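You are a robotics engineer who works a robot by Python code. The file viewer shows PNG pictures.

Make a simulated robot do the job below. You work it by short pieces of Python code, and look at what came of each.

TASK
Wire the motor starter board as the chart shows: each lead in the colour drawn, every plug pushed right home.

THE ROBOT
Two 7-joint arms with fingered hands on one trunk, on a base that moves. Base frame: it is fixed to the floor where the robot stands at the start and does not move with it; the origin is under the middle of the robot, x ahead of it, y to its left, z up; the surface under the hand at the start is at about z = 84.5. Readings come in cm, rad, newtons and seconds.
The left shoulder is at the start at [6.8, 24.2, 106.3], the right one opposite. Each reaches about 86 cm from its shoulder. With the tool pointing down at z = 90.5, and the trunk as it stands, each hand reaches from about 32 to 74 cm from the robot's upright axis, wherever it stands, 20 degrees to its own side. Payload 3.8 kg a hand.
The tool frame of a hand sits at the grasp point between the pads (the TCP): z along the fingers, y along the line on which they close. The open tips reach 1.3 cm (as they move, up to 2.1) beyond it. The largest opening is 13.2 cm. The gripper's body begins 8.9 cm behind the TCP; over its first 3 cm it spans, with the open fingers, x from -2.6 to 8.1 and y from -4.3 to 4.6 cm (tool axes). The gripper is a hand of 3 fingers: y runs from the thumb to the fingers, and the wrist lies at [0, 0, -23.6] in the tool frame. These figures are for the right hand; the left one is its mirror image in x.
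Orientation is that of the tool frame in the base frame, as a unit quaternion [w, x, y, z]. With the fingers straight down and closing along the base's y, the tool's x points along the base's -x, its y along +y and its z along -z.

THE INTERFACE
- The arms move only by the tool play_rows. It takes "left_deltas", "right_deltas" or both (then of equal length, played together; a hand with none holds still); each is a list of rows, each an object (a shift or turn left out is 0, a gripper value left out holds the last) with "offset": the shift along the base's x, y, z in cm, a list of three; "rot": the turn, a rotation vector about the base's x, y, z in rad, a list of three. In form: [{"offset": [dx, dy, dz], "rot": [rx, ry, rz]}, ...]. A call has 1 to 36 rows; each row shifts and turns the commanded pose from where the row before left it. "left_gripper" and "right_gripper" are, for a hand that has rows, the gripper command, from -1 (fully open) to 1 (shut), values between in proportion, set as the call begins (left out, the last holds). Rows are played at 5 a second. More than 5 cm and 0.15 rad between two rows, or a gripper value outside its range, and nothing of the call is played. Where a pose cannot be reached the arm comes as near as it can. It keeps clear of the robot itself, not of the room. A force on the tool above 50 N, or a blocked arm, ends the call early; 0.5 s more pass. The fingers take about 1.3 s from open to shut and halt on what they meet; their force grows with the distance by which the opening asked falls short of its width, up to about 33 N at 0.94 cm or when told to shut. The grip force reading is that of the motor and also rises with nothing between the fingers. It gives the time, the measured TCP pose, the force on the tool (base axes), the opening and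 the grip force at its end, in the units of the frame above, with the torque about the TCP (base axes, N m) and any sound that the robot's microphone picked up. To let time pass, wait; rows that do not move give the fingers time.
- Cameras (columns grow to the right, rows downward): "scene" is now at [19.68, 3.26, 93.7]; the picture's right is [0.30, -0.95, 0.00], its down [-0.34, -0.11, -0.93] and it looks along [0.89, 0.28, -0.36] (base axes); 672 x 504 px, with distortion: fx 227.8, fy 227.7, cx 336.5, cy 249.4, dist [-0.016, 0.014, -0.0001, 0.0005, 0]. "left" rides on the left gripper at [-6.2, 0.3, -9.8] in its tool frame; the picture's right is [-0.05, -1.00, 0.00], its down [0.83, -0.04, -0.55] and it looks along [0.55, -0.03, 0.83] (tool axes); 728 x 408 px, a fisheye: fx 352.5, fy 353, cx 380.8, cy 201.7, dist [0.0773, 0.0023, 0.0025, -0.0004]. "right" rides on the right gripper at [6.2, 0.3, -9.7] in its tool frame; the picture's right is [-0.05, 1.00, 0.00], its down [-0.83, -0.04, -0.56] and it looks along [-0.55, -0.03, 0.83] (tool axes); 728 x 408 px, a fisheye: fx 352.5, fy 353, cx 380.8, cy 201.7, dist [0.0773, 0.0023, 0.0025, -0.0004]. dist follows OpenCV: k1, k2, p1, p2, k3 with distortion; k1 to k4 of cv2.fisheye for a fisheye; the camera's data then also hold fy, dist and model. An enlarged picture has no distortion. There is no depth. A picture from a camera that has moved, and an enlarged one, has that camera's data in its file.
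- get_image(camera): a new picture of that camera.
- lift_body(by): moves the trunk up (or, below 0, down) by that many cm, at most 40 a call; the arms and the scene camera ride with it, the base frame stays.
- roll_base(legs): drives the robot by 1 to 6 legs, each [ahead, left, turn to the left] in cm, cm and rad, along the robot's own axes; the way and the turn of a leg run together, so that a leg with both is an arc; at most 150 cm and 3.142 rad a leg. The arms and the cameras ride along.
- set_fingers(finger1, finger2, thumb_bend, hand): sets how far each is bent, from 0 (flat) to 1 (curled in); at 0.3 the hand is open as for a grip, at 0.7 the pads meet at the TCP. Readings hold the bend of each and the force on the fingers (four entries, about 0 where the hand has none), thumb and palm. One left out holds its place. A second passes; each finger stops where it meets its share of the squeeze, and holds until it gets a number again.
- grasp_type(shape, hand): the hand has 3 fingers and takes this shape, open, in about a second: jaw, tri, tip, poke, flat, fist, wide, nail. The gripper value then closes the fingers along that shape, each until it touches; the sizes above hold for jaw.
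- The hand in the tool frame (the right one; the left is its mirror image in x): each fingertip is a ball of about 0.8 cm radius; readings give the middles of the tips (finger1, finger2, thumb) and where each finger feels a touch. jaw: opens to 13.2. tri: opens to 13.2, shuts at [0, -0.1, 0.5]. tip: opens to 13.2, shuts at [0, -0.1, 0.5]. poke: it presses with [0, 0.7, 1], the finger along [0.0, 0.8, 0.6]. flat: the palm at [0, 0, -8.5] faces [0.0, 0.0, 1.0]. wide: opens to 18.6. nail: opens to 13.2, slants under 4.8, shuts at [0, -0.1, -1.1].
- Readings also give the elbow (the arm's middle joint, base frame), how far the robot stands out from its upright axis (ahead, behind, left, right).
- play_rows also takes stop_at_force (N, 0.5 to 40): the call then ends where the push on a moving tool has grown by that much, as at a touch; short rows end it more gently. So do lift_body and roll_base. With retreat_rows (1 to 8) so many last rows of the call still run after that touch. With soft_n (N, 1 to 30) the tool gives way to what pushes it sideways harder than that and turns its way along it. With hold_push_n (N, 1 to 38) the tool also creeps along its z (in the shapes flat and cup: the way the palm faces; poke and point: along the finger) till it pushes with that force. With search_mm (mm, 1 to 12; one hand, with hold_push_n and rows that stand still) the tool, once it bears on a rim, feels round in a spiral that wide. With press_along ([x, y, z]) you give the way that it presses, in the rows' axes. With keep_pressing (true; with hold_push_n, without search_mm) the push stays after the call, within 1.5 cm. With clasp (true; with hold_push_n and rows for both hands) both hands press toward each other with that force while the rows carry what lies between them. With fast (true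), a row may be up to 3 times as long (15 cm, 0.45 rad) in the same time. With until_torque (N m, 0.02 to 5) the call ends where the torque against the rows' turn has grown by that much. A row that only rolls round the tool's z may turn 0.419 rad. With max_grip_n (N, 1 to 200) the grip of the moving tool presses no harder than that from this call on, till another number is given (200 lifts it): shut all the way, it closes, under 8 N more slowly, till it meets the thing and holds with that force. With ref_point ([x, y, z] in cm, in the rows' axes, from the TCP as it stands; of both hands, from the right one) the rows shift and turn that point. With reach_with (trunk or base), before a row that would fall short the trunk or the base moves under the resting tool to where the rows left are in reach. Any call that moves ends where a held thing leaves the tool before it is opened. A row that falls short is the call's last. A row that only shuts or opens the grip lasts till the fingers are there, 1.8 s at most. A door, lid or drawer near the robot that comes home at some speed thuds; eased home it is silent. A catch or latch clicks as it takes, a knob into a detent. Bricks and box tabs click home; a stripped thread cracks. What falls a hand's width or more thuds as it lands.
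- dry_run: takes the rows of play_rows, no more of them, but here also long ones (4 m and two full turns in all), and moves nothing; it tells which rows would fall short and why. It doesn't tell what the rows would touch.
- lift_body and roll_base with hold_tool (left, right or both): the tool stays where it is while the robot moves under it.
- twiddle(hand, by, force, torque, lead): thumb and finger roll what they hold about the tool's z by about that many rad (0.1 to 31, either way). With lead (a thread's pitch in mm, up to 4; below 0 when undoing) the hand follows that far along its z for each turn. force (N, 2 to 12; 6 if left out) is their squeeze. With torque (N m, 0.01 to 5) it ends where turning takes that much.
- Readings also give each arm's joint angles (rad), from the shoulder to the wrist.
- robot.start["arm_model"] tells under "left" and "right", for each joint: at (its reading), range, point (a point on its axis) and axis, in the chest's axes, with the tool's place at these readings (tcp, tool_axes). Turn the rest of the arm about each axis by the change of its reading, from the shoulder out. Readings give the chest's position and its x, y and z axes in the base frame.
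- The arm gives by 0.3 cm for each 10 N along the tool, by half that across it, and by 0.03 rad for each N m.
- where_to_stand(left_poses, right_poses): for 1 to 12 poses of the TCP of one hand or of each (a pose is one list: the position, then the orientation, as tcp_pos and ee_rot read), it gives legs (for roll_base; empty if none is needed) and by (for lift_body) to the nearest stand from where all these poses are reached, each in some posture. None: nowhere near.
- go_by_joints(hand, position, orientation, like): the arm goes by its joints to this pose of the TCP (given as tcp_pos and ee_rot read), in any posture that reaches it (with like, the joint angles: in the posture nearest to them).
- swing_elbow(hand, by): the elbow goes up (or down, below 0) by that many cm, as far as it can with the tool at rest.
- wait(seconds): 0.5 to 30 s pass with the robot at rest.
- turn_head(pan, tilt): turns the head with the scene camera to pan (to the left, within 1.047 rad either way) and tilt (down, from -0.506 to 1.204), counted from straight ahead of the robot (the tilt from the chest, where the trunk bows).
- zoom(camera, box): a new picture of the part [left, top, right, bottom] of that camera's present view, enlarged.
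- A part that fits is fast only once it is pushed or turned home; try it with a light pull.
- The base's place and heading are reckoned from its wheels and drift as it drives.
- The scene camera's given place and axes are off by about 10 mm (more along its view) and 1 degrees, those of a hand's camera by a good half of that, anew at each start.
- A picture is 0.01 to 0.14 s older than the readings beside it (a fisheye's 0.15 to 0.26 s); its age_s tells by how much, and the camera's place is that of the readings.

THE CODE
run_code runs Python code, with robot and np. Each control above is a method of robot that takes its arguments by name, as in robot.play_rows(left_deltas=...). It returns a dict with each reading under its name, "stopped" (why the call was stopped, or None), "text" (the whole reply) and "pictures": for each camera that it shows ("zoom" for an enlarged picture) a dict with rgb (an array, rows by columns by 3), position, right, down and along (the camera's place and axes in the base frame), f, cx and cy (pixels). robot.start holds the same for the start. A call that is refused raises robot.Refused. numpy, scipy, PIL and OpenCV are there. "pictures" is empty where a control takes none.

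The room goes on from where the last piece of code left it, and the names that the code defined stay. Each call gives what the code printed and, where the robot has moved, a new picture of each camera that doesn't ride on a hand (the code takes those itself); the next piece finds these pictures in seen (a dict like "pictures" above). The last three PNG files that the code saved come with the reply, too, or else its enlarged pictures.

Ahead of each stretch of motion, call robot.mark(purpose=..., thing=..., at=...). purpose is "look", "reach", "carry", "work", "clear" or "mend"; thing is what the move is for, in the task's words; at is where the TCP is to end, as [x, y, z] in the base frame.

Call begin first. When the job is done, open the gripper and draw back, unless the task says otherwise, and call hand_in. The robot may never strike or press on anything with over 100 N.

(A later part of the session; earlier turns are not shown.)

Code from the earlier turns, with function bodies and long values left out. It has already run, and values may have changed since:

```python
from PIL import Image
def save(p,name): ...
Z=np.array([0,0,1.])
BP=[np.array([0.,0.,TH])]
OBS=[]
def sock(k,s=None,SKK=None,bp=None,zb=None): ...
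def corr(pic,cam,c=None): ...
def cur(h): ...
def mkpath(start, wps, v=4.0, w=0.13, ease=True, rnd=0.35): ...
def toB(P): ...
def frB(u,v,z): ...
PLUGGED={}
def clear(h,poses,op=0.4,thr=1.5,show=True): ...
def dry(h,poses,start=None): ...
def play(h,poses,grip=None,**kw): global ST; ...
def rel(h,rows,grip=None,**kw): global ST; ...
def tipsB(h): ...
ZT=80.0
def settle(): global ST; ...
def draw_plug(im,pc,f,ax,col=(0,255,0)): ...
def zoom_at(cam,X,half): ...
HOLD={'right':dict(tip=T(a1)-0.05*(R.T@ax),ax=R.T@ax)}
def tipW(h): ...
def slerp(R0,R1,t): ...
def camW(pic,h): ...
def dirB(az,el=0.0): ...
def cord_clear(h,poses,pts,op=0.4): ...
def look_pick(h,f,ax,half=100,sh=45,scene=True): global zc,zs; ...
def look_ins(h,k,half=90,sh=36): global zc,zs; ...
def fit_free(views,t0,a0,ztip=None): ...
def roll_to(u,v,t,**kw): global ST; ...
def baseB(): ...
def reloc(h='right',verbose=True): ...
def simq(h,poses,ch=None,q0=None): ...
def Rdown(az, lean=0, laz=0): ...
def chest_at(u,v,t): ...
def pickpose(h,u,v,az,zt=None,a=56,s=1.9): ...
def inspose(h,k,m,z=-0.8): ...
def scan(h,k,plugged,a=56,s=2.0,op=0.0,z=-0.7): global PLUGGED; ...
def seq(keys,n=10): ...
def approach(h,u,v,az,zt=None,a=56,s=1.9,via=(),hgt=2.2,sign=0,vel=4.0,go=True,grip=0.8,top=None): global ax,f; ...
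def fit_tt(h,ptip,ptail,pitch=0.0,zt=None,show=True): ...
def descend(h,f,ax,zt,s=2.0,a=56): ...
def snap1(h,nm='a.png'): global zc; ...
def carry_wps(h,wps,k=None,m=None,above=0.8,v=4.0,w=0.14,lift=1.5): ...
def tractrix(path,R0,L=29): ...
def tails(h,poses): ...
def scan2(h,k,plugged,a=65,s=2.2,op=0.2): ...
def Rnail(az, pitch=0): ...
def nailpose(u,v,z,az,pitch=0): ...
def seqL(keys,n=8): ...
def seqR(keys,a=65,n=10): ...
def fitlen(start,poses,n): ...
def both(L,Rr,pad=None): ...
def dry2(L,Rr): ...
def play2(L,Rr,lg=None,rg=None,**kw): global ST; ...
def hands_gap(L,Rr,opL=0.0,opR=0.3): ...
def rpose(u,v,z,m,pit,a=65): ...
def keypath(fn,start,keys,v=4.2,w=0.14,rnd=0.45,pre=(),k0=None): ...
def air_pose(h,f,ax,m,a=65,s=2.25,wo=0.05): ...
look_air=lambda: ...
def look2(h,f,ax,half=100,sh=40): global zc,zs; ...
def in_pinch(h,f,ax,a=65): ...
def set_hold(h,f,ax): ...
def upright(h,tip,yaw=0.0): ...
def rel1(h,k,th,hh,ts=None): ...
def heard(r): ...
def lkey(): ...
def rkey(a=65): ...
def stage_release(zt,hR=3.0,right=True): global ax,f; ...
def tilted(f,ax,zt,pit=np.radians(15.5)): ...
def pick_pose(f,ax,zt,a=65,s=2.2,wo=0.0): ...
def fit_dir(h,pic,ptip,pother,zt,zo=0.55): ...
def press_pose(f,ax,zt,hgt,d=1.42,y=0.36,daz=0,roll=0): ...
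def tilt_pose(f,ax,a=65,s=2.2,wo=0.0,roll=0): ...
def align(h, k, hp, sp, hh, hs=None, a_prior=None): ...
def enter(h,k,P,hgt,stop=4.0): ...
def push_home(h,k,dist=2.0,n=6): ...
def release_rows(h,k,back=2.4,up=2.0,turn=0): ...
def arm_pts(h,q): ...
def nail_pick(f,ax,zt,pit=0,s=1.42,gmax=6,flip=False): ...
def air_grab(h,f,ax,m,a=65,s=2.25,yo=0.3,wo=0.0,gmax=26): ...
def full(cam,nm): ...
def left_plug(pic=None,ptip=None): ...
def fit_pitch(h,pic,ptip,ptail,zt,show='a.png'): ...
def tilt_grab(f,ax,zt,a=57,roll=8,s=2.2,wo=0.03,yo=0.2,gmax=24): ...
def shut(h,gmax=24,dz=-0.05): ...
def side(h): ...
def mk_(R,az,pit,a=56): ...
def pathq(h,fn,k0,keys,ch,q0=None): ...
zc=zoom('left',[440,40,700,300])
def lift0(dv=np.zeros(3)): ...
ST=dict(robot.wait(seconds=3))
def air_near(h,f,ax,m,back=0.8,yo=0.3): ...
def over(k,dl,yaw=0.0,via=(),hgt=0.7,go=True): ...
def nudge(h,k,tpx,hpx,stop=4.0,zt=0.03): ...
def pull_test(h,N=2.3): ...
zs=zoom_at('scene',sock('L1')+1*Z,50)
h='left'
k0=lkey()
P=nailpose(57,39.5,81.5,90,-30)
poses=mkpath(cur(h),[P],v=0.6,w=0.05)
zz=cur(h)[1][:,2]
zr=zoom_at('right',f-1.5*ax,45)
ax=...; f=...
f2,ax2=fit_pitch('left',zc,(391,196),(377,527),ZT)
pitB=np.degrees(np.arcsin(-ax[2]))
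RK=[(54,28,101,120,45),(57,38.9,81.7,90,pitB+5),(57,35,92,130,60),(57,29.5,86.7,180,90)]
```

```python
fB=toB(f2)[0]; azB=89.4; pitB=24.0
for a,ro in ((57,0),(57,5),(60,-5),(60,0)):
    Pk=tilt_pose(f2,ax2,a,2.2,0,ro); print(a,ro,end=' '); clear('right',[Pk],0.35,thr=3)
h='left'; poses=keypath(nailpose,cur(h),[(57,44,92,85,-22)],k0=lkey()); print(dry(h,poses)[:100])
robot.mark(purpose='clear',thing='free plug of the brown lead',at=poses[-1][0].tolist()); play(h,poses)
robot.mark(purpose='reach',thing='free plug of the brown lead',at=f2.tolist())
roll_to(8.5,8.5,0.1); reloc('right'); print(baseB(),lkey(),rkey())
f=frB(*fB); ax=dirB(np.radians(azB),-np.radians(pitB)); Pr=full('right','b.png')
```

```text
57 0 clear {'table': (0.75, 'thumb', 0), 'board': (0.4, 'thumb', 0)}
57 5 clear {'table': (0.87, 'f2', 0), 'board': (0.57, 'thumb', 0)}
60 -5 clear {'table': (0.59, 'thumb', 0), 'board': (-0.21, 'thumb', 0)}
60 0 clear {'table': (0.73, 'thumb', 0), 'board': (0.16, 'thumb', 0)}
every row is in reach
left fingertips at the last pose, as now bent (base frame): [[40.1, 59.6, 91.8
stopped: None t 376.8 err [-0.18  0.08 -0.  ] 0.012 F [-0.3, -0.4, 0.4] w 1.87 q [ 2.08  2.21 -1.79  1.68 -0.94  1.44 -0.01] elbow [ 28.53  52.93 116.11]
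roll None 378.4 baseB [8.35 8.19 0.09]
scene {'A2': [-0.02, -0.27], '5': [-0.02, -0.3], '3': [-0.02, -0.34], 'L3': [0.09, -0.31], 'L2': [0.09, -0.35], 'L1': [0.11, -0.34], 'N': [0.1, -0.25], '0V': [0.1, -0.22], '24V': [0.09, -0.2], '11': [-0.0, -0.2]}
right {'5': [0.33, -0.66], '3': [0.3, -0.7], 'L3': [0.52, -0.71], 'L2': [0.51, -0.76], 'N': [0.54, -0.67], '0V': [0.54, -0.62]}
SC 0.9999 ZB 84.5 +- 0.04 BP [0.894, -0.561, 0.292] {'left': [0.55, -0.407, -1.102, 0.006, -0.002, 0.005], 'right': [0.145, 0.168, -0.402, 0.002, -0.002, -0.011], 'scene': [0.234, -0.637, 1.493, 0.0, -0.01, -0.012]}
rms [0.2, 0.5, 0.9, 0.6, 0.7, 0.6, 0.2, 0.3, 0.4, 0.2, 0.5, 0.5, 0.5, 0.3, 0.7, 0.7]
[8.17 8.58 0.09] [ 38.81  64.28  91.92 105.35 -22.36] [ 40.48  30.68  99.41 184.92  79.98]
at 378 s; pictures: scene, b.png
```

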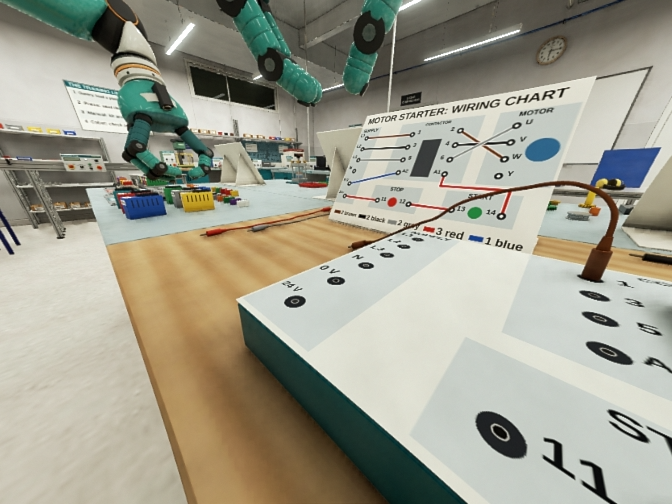

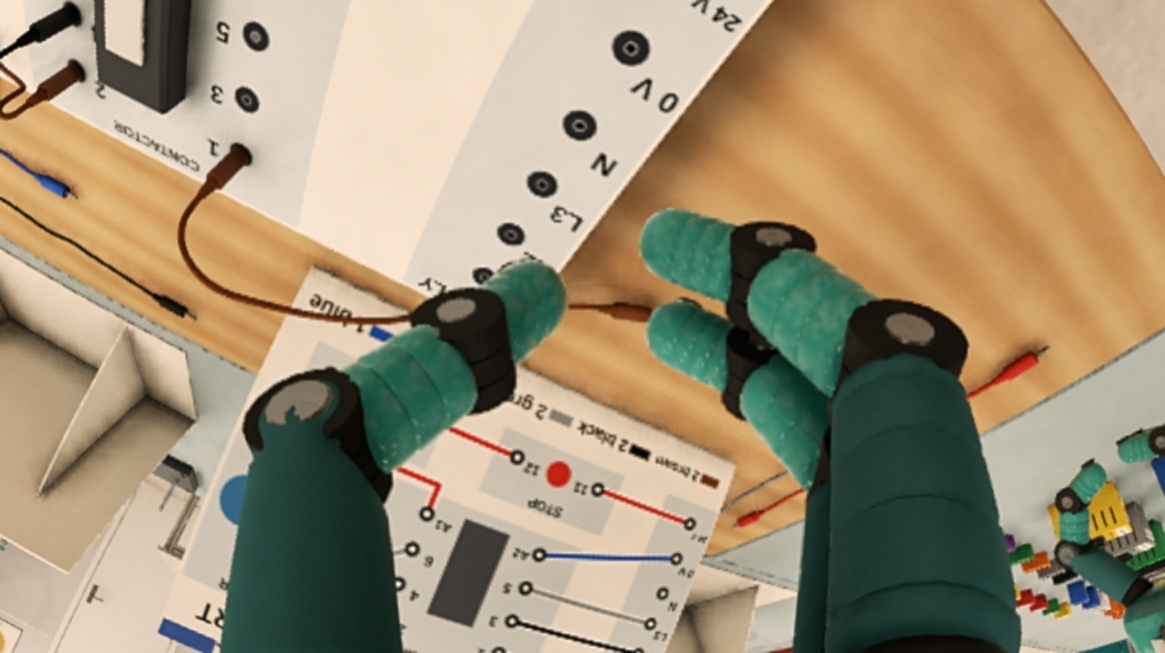

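```python
def tilt_near(f,ax,via,a=55,roll=8,grip=0.75,go=True,cords=()):
    h='right'; Pk=tilt_pose(f,ax,a,2.2,0,roll); k0=rkey(); K=[k0]+[np.array(v_,float) for v_ in via]; w=[]
    for a_,b_ in zip(K[:-1],K[1:]):
        n=max(1,int(np.ceil(max(abs(b_[3]-a_[3]),abs(b_[4]-a_[4]))/40)))
        for t in np.linspace(0,1,n+1)[1:]: w.append(rpose(*(a_+(b_-a_)*t)))
    poses=mkpath(cur(h),w+[(Pk[0]+6*Z,Pk[1]),(Pk[0]+2.5*Z,Pk[1])],v=4.0,w=0.14,rnd=0.45); clear(h,poses+[Pk],0.35); print(simq(h,poses+[Pk]))
    for c in cords: cord_clear(h,poses+[Pk],c,0.35)
    t=dry(h,poses+[Pk]); print(t.split('\n')[0][:250])
    if go and t.startswith('every'):
        robot.mark(purpose='reach',thing='free plug of the lead',at=Pk[0].tolist()); play(h,poses,grip=grip); settle(); look_pick(h,f,ax,100,40)
crd=np.array([frB(*x) for x in [(57,13,88.5),(57,14,92.5),(57,18,92.8),(57,26,88.3),(57,33,84.7),(57,37,82.5)]])
tilt_near(f,ax,[(50,36,96,140,58)],cords=[crd])
```

```text
clear {'table': (0.78, 'f2', 16), 'board': (0.84, 'thumb', 16)}
(array([ 1.97,  0.2 , -1.34,  1.03,  1.73, -0.98,  0.85]), np.float64(0.03), np.float64(0.35))
cord [(18.1, 'thumb'), (17.0, 'thumb'), (16.1, 'thumb'), (15.1, 'thumb'), (14.2, 'thumb'), (13.3, 'thumb'), (12.3, 'thumb'), (11.2, 'f2'), (10.0, 'f2'), (8.8, 'f2'), (7.7, 'f2'), (6.6, 'f2'), (5.7, 'f2'), (4.9, 'f2'), (3.2, 'f2'), (2.1, 'thumb'), (1.5, 'thumb')]
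every row is in reach
stopped: None t 382.1 err [-0.07  0.24 -0.08] 0.003 F [-0.3, -0.3, -0.2] w 1.75 q [ 2.    0.2  -1.31  1.02  1.74 -1.02  0.86] elbow [ 49.51  -2.86 106.37]
hand px tip,rear,tail [426.94 215.29 340.31 489.27 311.62 580.02]
at 383 s; pictures: scene, a.png, b.png
```

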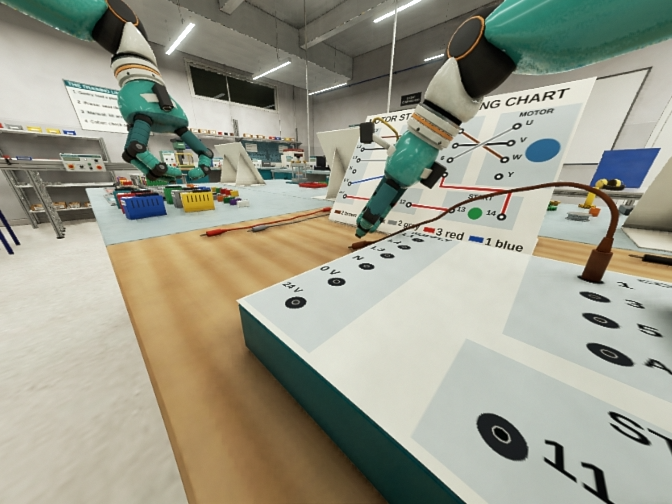

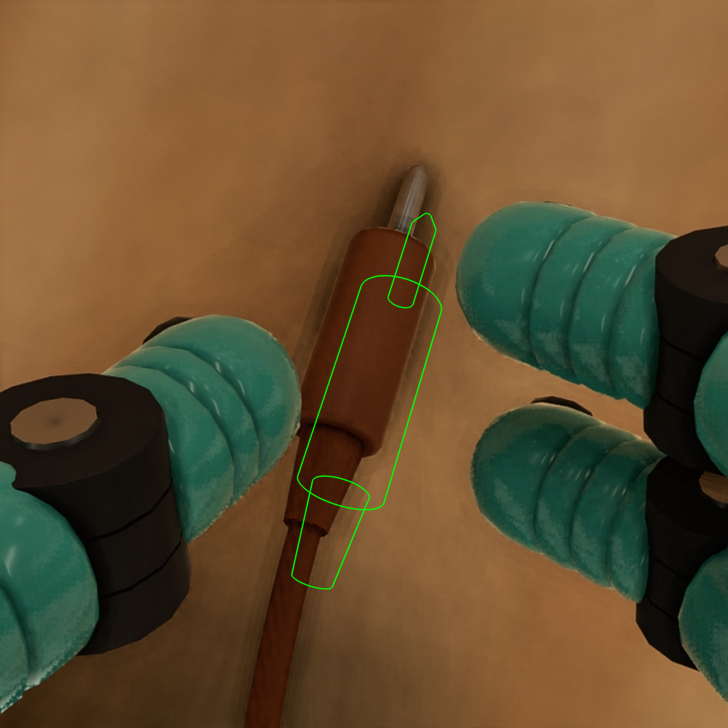

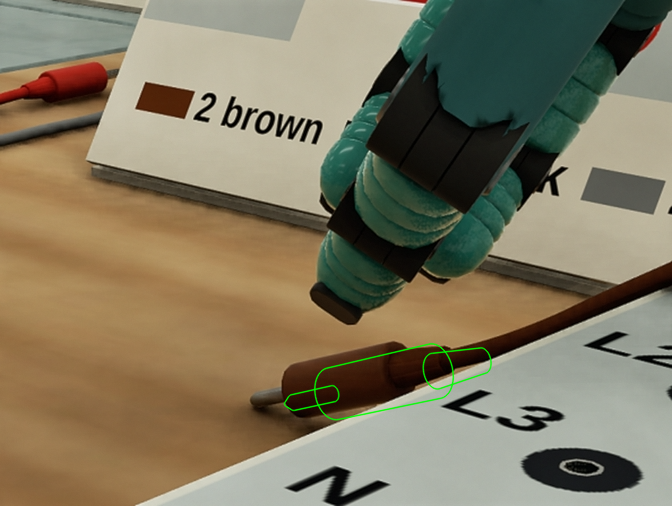

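```python
h='right'
f,ax=fit_free([(camW(zc,h),{'tip':(419,168),'rear':(340,436),'tail':(306,523)},.03),(corr(zs,'scene'),{'tip':(252,402),'tail':(446,358)},.06)],f+1.38*ax,ax,ztip=ZT+0.14)
Pk=tilt_pose(f,ax,58,2.2,0,6); clear(h,[Pk],0.35)
tilt_grab(f,ax,ZT,a=58,roll=6); zs=zoom_at('scene',f-ax,40); Image.fromarray(draw_plug(zs['rgb'].copy(),corr(zs,'scene'),f,ax)).save('b.png')
```

```text
tip [56.68 42.56 80.1 ] az 90.0 pitch 24.4 res [-0.   0.3 -0.8 -1.6 -0.5  0.9  0.3  1.2  0.3  0.8 -0.3 -0.5]
clear {'table': (0.81, 'f2', 0), 'board': (1.15, 'thumb', 0)}
shift [-0.54  0.09 -2.53]
stopped: None t 384.1 err [-0.04 -0.15 -0.06] 0.004 F [0.0, -0.4, -0.2] w 1.75 q [ 1.94  0.22 -1.34  1.1   1.67 -0.93  0.88] elbow [ 49.87  -3.75 104.27]
[2.69 1.33 1.44] [0.0, 0.1, 0.1, 0.0, 0.0, 0.0]
front in pinch (p,n,w) [2.35 0.24 0.24] axis [ 1. -0.  0.]
hand px tip,rear,tail [427.15 207.37 342.94 517.9  313.77 625.44]
at 384 s; pictures: scene, a.png, b.png
```

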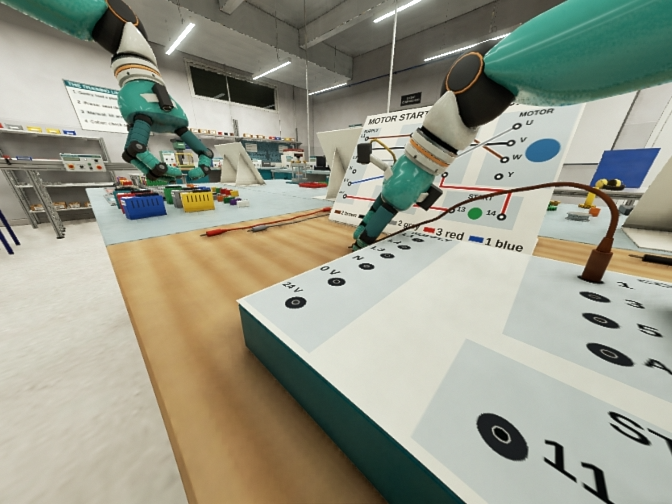

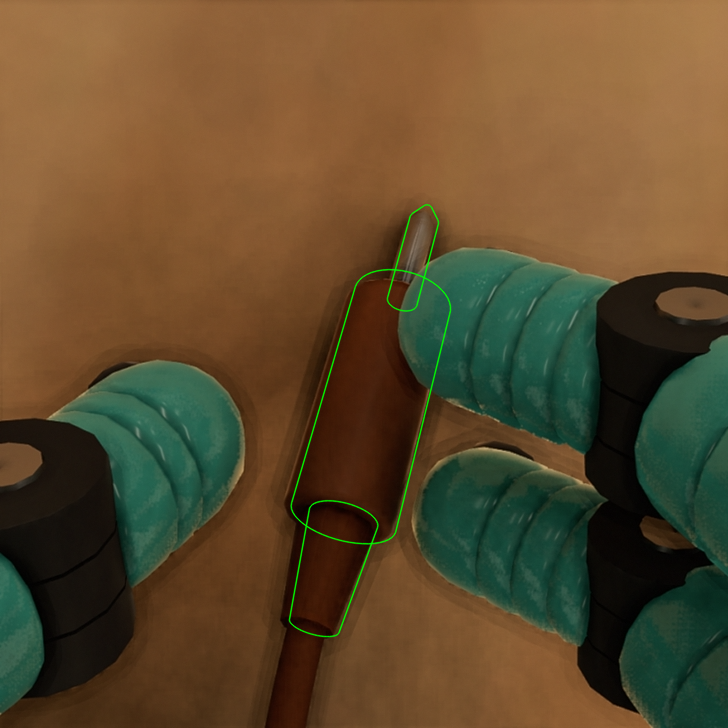

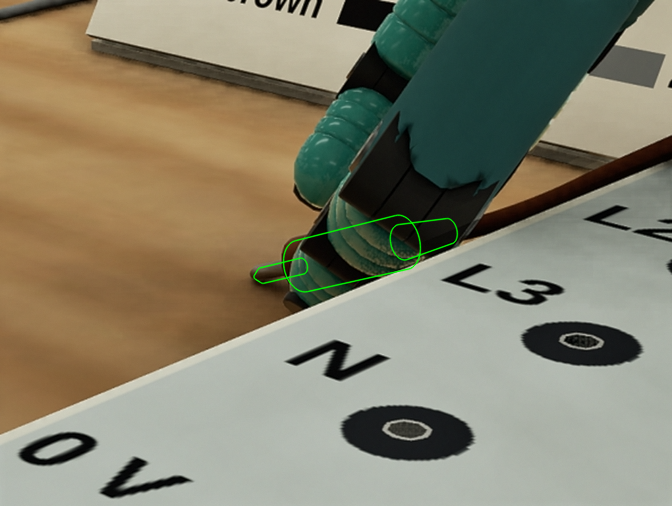

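```python
shut(h,24,dz=0.02); look2(h,f,ax,100,40); zl=zoom_at('left',f-ax,30); save(zl,'c.png')
```

```text
stopped: None t 385.8 posB [56.32 39.3  82.2 ] F [0.2, -0.1, -0.2] w 0.26 ff 13.5 fF [0.1, 9.1, 0.0, 0.0, 9.9, 0.0]
[[1.19, -0.1, 0.18], [-1.17, 1.1, 0.63], [-0.06, -0.85, 0.26]] span 2.27 [0.0, 11.1, 0.0, 0.0, 12.7, 0.0]
at 386 s; pictures: scene, a.png, b.png, c.png
```

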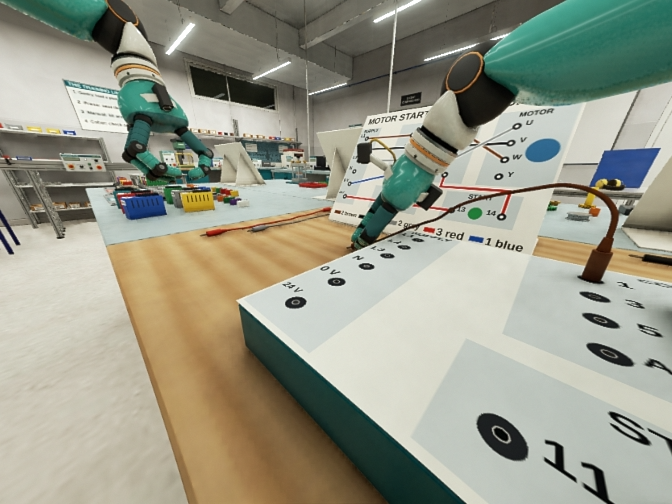

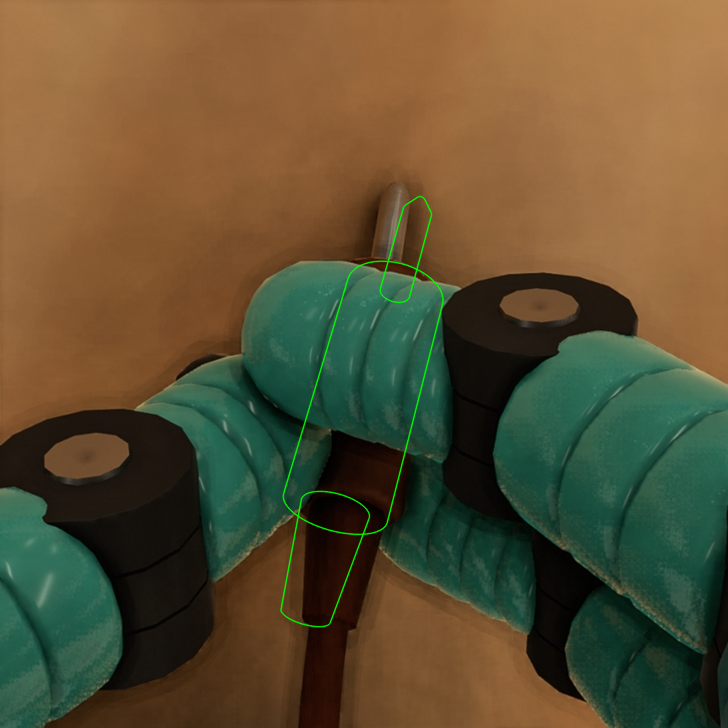

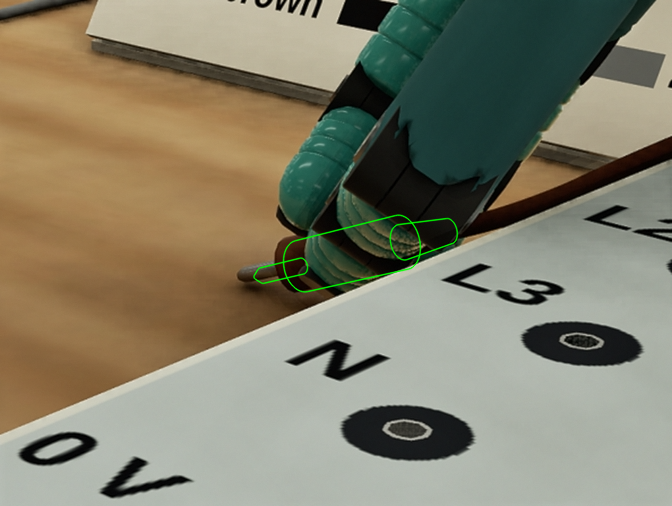

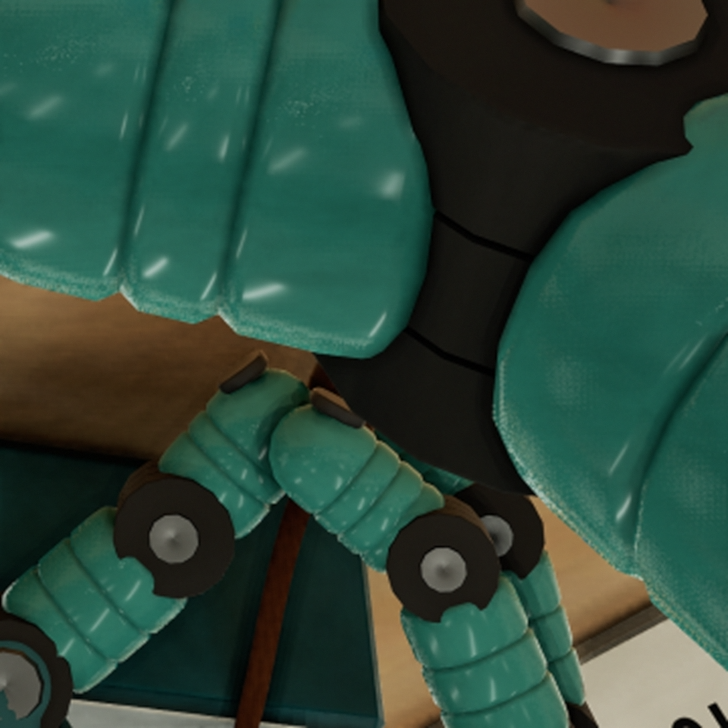

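```python
h='right'
f,ax=fit_free([(camW(zc,h),{'tip':(396,184),'rear':(348,510),'tail':(329,620)},.03),(corr(zs,'scene'),{'tip':(239,275)},.06)],f+1.38*ax,ax,ztip=ZT+0.15)
set_hold(h,f,ax); side(h); print(rkey())
poses=carry_wps(h,[(56.5,38.5,89,100,38),(56.8,34.5,92,135,65),(57,30.5,91,170,85)],'L1',180,above=0.8,v=3.0,w=0.13); print(simq(h,poses))
```

```text
tip [56.33 42.61 80.17] az 97.1 pitch 22.8 res [ 0.  -0.  -0.7 -0.4 -0.2  0.3  0.2  1.4  0.6  0.3]
front in pinch (p,n,w) [ 2.35 -0.06  0.47] axis [ 0.98 -0.12  0.14]
tips dist,s [(1.67, 1.66), (1.05, 2.34), (1.23, 2.38)] tool ax [0.53 0.16 0.83]
offset toward pocket 0.12
[56.52 39.1  81.53 87.31 31.66]
17 rows
clear {}
every row is in reach
(array([ 2.38,  0.23, -1.65,  1.51,  1.34, -1.4 ,  0.07]), np.float64(0.03), np.float64(0.27))
at 386 s; pictures: scene
```

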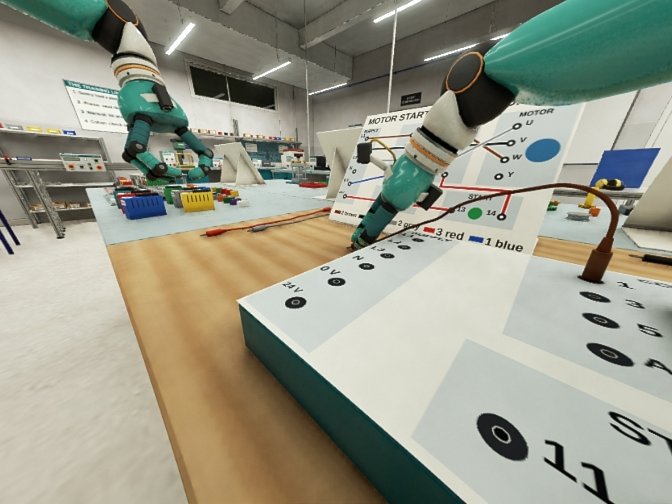

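```python
poses=carry_wps(h,[(56.5,38,88.5,100,38),(56.8,33.5,91.5,128,66),(57,30.2,91,168,85)],'L1',178,above=0.7,v=3.0,w=0.13); print(simq(h,poses))
robot.mark(purpose='carry',thing='brown plug to socket L1',at=poses[-1][0].tolist())
r=play(h,poses); settle(); print(ST['right_finger forces'],heard(r)); k='L1'; look_ins(h,k,90,45)
```

```text
17 rows
clear {}
every row is in reach
(array([ 2.39,  0.21, -1.65,  1.49,  1.35, -1.41,  0.1 ]), np.float64(0.03), np.float64(0.28))
stopped: None t 390.3 err [-0.21  0.    0.01] 0.006 F [-0.6, -0.4, 0.0] w 0.13 q [ 2.37  0.21 -1.64  1.49  1.34 -1.42  0.09] elbow [ 47.05  -0.11 117.61]
[0.0, 17.8, 0.0, 0.0, 21.7, 0.1] []
tip px [352.02 358.4 ] tail px [280.48 834.05] socket px [349.5  316.55]
tip px [333.44 299.12] tail px [375.66   4.26] socket px [336.87 334.21]
at 391 s; pictures: scene, a.png, b.png
```

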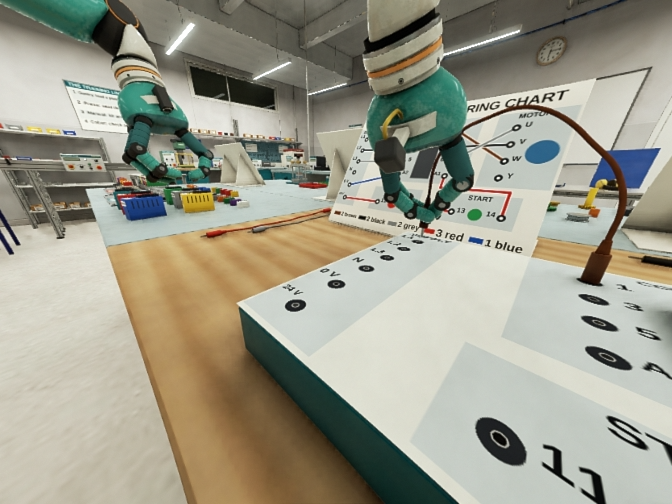

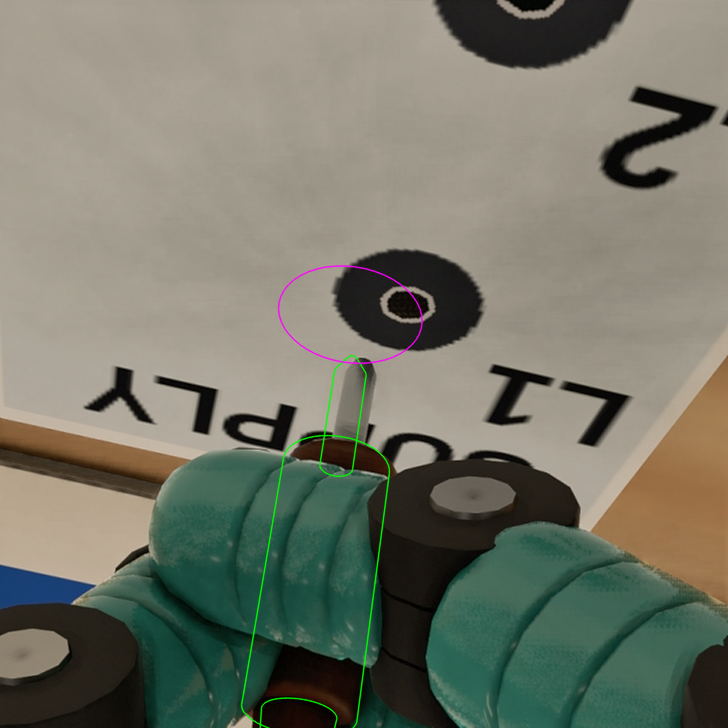

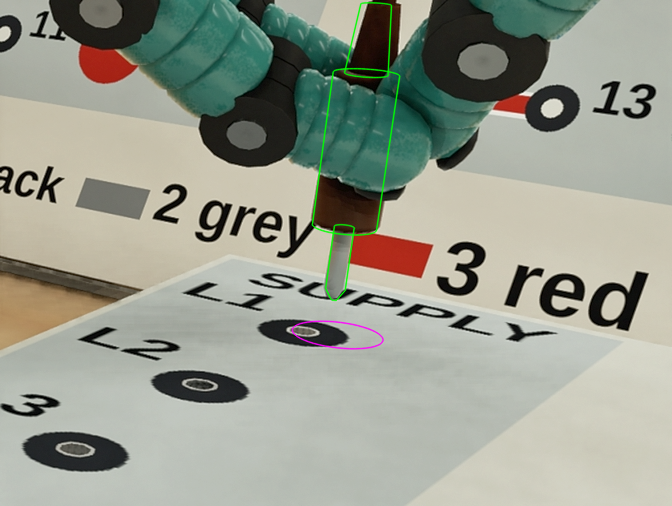

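```python
P,hg=align(h,k,{'tip':(364,360),'rear':(302,722)},{'tip':(333,299),'front':(345,228),'rear':(369,72)},(408,304),(303,332)); print(hg)
del OBS[-2:]; reloc('right')
def hover(h,k,P,z=0.3):
    p,R=cur(h); T=(P[0]+z*Z,P[1]); play(h,[(p+(T[0]-p)*[.7,.7,.4],slerp(R,T[1],.7)),T,T]); look_ins(h,k,90,45)
robot.mark(purpose='work',thing='brown plug into socket L1',at=(P[0]-1.4*Z).tolist())
hover(h,k,P)
```

```text
hole-tip [-0.21  0.37 -0.7 ] axis [-0.04  0.01 -1.  ] tilt 2.0 res [-0.5 -0.   0.3 -0.7 -0.4 -0.4 -0.2 -0.6  0.3  0.3]
0.6978567559898039
scene {'A2': [-0.43, 0.35], '5': [-0.43, 0.37], '3': [-0.43, 0.38], 'L3': [-0.47, 0.37], 'L2': [-0.47, 0.39], 'L1': [-0.5, 0.36], 'N': [-0.48, 0.34], '0V': [-0.47, 0.34], '24V': [-0.48, 0.31], '11': [-0.43, 0.32]}
right {'L2': [-0.34, 0.36], 'L1': [-0.4, 0.34]}
SC 1.0 ZB 84.497 +- 0.04 BP [0.615, -0.2, 0.293] {'left': [0.548, -0.417, -1.11, 0.006, -0.002, 0.005], 'right': [0.136, 0.164, -0.396, 0.002, -0.002, -0.011], 'scene': [0.181, -0.64, 1.527, 0.0, -0.01, -0.012]}
rms [0.2, 0.5, 0.8, 0.6, 0.7, 0.6, 0.2, 0.3, 0.4, 0.2, 0.4, 0.4, 0.5, 0.3, 0.3, 0.8]
stopped: None t 391.4 err [ 0.18 -0.13  0.04] 0.003 F [-1.2, 1.0, 0.0] w 0.13 q [ 2.39  0.18 -1.68  1.49  1.33 -1.42  0.13] elbow [ 46.53   0.68 117.96]
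tip px [376.19 355.48] tail px [297.22 835.14] socket px [384.04 335.9 ]
tip px [331.33 298.56] tail px [373.47   7.06] socket px [327.94 314.16]
at 391 s; pictures: scene, a.png, b.png
```

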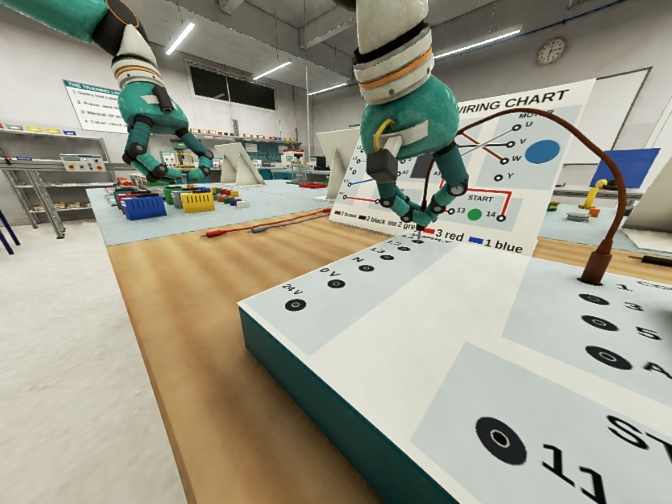

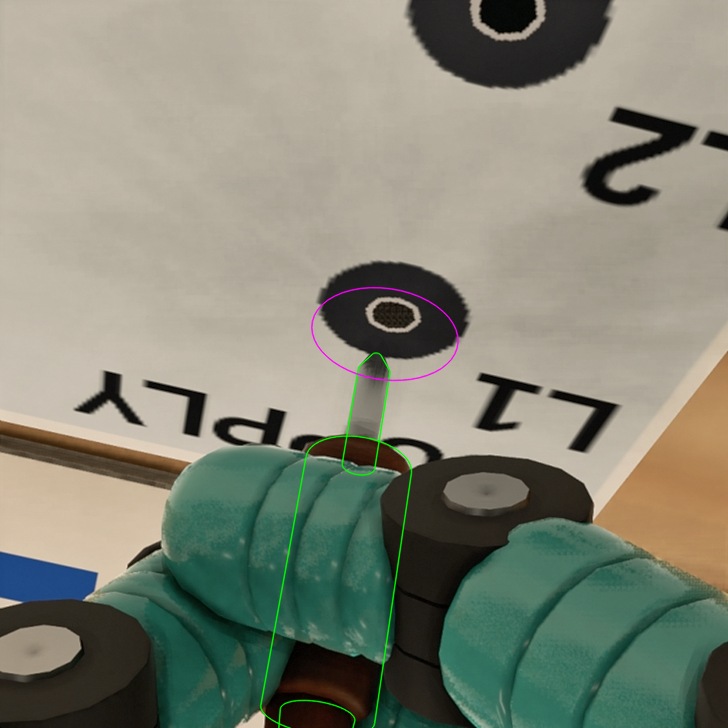

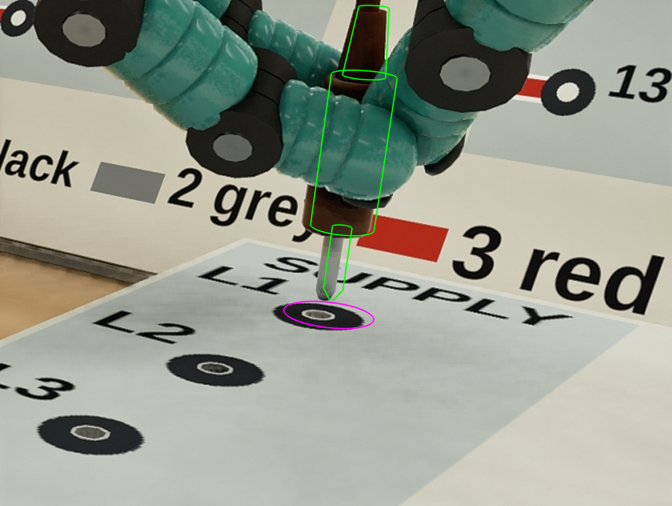

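```python
p0=cur(h)[0]; settle(); print(cur(h)[0]-p0); look_ins(h,k,90,45)
```

```text
[ 0.   -0.01  0.  ]
tip px [376.19 355.48] tail px [297.22 835.14] socket px [385.38 337.05]
tip px [331.89 295.98] tail px [373.9    3.39] socket px [327.85 311.18]
at 392 s; pictures: scene, a.png, b.png
```

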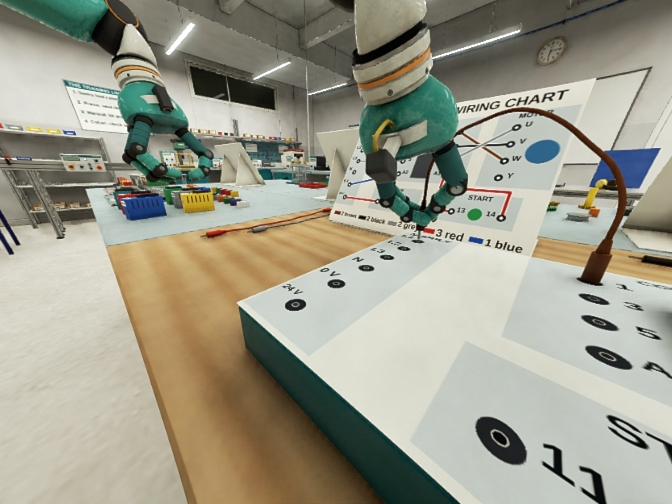

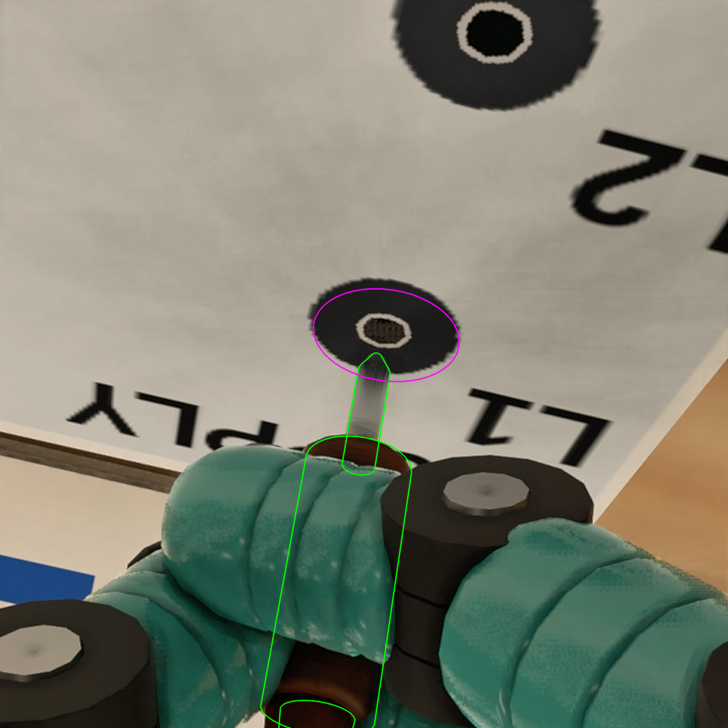

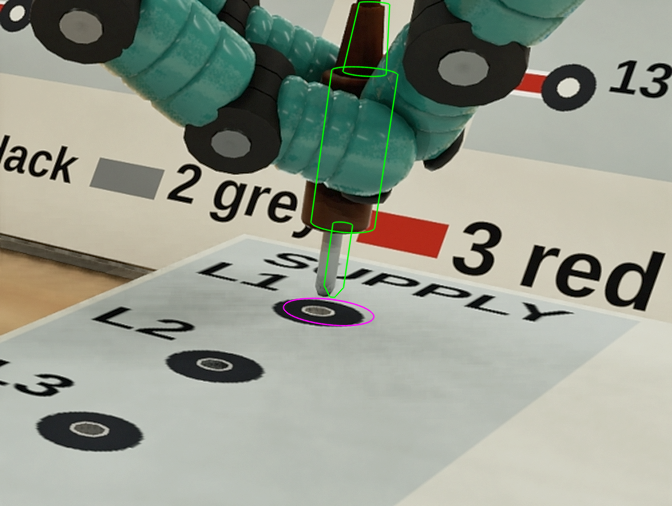

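```python
P,hg=align(h,k,{'tip':(376,355),'rear':(318,722)},{'tip':(324,296),'front':(333,228),'rear':(356,73)},(384,330),(318,311))
def enter2(h,k,P,stop=4.0):
    t=P[0]+P[1]@HOLD[h]['tip']; d=t-tipW(h)[0]; hg=-d[2]; d[2]=0; z0=cur(h)[0][2]
    rel(h,[d-0.3*hg*Z,-0.5*hg*Z,-(0.2*hg+0.15)*Z,-0.3*Z,-0.3*Z,-0.25*Z,-0.15*Z],stop_at_force=stop); dep=z0-cur(h)[0][2]-hg; print('depth',round(dep,2)); return dep
dep=enter2(h,k,P)
if dep>0.4:
    ok=push_home(h,k,2.0)
    if ok: print(pull_test(h))
look_ins(h,k,90,45)
```

```text
hole-tip [-0.06  0.04 -0.29] axis [-0.03 -0.01 -1.  ] tilt 1.7 res [-0.1 -0.1  0.1 -1.1 -0.2 -0.1  0.3 -1.2 -0.  -0.2]
stopped: stopped in row 6 (right hand): the force on the tool changed by as much as was asked; the commanded pose now lies on the row's line, as far along as the tool got t 393.7 posB [56.05 29.02 87.72] F [0.0, 0.2, -3.3] w 0.13 ff 24.2 fF [0.1, 18.4, 0.0, 0.0, 22.5, 0.1]
depth 0.64
stopped: None t 395.1 posB [56.16 28.99 86.93] F [0.0, 0.3, 14.4] w 0.13 ff 32.1 fF [0.0, 26.3, 0.1, 0.0, 31.4, 0.0]
['heard: snap'] down 0.79 [[1.23, -0.4, 0.04], [-1.19, 1.08, 0.5], [-0.02, -0.81, 0.29]] [1.78 2.51 2.35]
stopped: None t 396.0 posB [56.12 28.99 86.86] F [-1.2, 2.0, -3.0] w 0.05 ff 32.0 fF [0.0, 24.0, 0.1, 0.0, 28.6, 0.0]
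mean [-1.31, 1.79, -3.01] rose -0.07 []
True
tip px [366.74 367.4 ] tail px [291.09 846.79] socket px [349.18 490.33]
tip px [334.65 296.08] tail px [376.43  10.6 ] socket px [345.26 218.76]
at 396 s; pictures: scene, a.png, b.png
```

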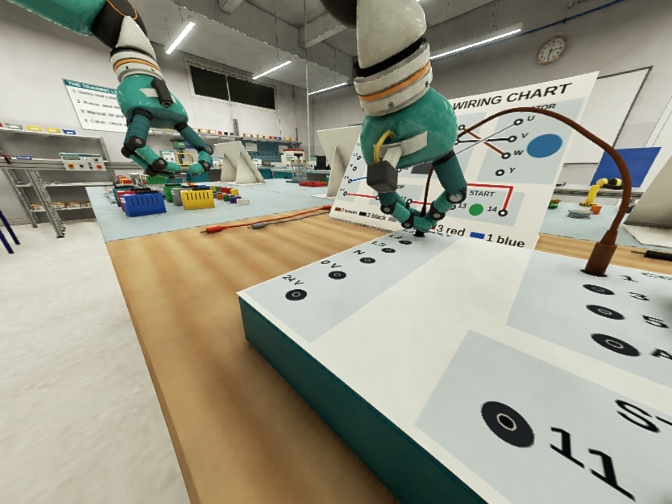

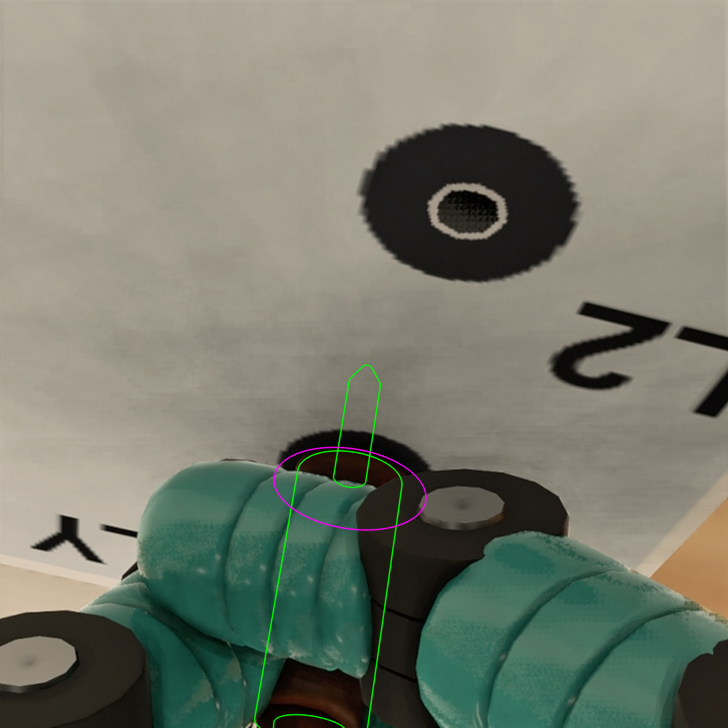

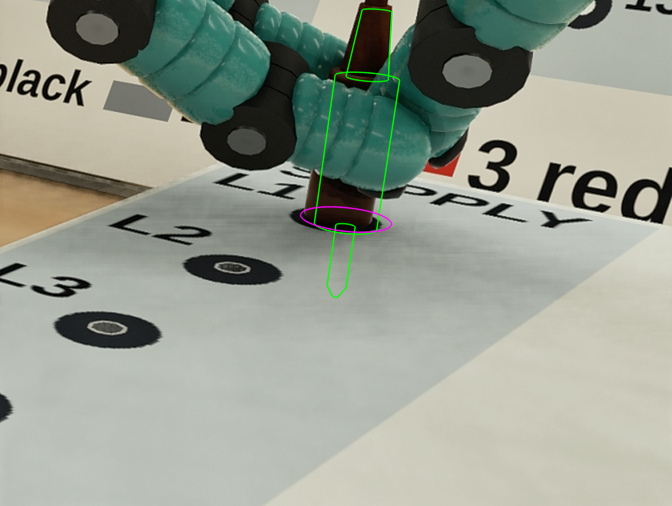

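```python
PLUGGED['L1']='brown'; h='right'; pre=release_rows(h,'L1'); k0=rkey(); print(k0,lkey())
Rr=keypath(rpose,cur(h),[(49.5,28.5,94,k0[3],88),(45,21,104.5,168,82)],pre=pre)
L=keypath(nailpose,cur('left'),[(44,60,104,105,-5)],k0=lkey()); L,Rr=both(L,Rr); hands_gap(L,Rr)
if dry2(L,Rr):
    robot.mark(purpose='clear',thing='brown plug in L1',at=Rr[-1][0].tolist()); r=play2(L,Rr,rg=0.75); print(heard(r)); settle()
Pr=full('right','b.png'); Ps=full('scene','a.png')
LK=[(70,10,104,80,0),(85.2,3.5,80.55,90,0),(84,-1,101,52,33),(82,0,119,5,55),(64,7,126,0,56),(54.3,17,124.3,0,56),(55,27,112,30,34),(54,34.5,103,58,10),(53,39.4,82,90,-24)]
RK=[(43.5,16.5,91,180,90),(53,13,86.7,180,90)]
for st in [(10,-2,-0.35),(10,-4,-0.4),(11,1,-0.3),(11,3,-0.3),(11,-2,-0.25)]:
    ch=chest_at(*st); print(st,'L',pathq('left',nailpose,(62,32,104,80,-5),LK,ch)[0]); print('      R',pathq('right',rpose,(50,-3,104,143,82),RK,ch)[0])
```

```text
plug in tool [-0.82  0.31  0.52]
[ 56.83  29.14  86.83 167.99  99.75] [ 38.89  63.99  91.92 105.5  -22.41]
hands gap (24.8, 'wrist', 'wrist', 5)
every row is in reach
stopped: None t 398.7
  left err [ 0.15 -0.09 -0.15] w 1.87 fF [0.1, 0.0, 0.0, 0.1, 0.0, 0.0] q [ 2.13  2.   -1.35  1.72 -1.17  1.82  0.44]
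  right err [-0.1  -0.04  0.32] w 1.64 fF [0.1, 0.0, 0.0, 0.1, 0.0, 0.0] q [ 2.57  0.48 -1.27  1.74  1.86 -1.74  0.04]
[]
(10, -2, -0.35) L [(0.0, 0.19), (0.0, 0.57), (0.0, 0.26), (0.0, 0.38), (0.0, 0.08), (1.2, 0.04), (0.0, 0.16), (0.0, 0.12), (0.0, 0.17)]
      R [(0.0, 0.26), (0.0, 0.33)]
(10, -4, -0.4) L [(0.0, 0.18), (0.0, 0.6), (0.0, 0.24), (0.0, 0.4), (0.0, 0.09), (2.5, 0.04), (0.0, 0.15), (0.0, 0.04), (0.0, 0.11)]
      R [(0.0, 0.17), (0.0, 0.22)]
(11, 1, -0.3) L [(0.0, 0.21), (0.0, 0.52), (0.0, 0.27), (0.0, 0.36), (0.0, 0.06), (0.3, 0.04), (3.3, 0.04), (3.5, 0.04), (0.0, 0.05)]
      R [(0.0, 0.38), (0.0, 0.47)]
(11, 3, -0.3) L [(0.0, 0.21), (0.0, 0.39), (0.0, 0.28), (0.0, 0.35), (0.0, 0.05), (0.2, 0.04), (2.6, 0.04), (0.0, 0.04), (0.0, 0.06)]
      R [(0.0, 0.43), (0.0, 0.53)]
(11, -2, -0.25) L [(0.0, 0.21), (0.0, 0.45), (0.0, 0.29), (0.0, 0.36), (0.0, 0.07), (0.0, 0.04), (0.0, 0.04), (0.0, 0.24), (0.0, 0.3)]
      R [(0.0, 0.33), (0.0, 0.43)]
at 399 s; pictures: scene, b.png, a.png
```

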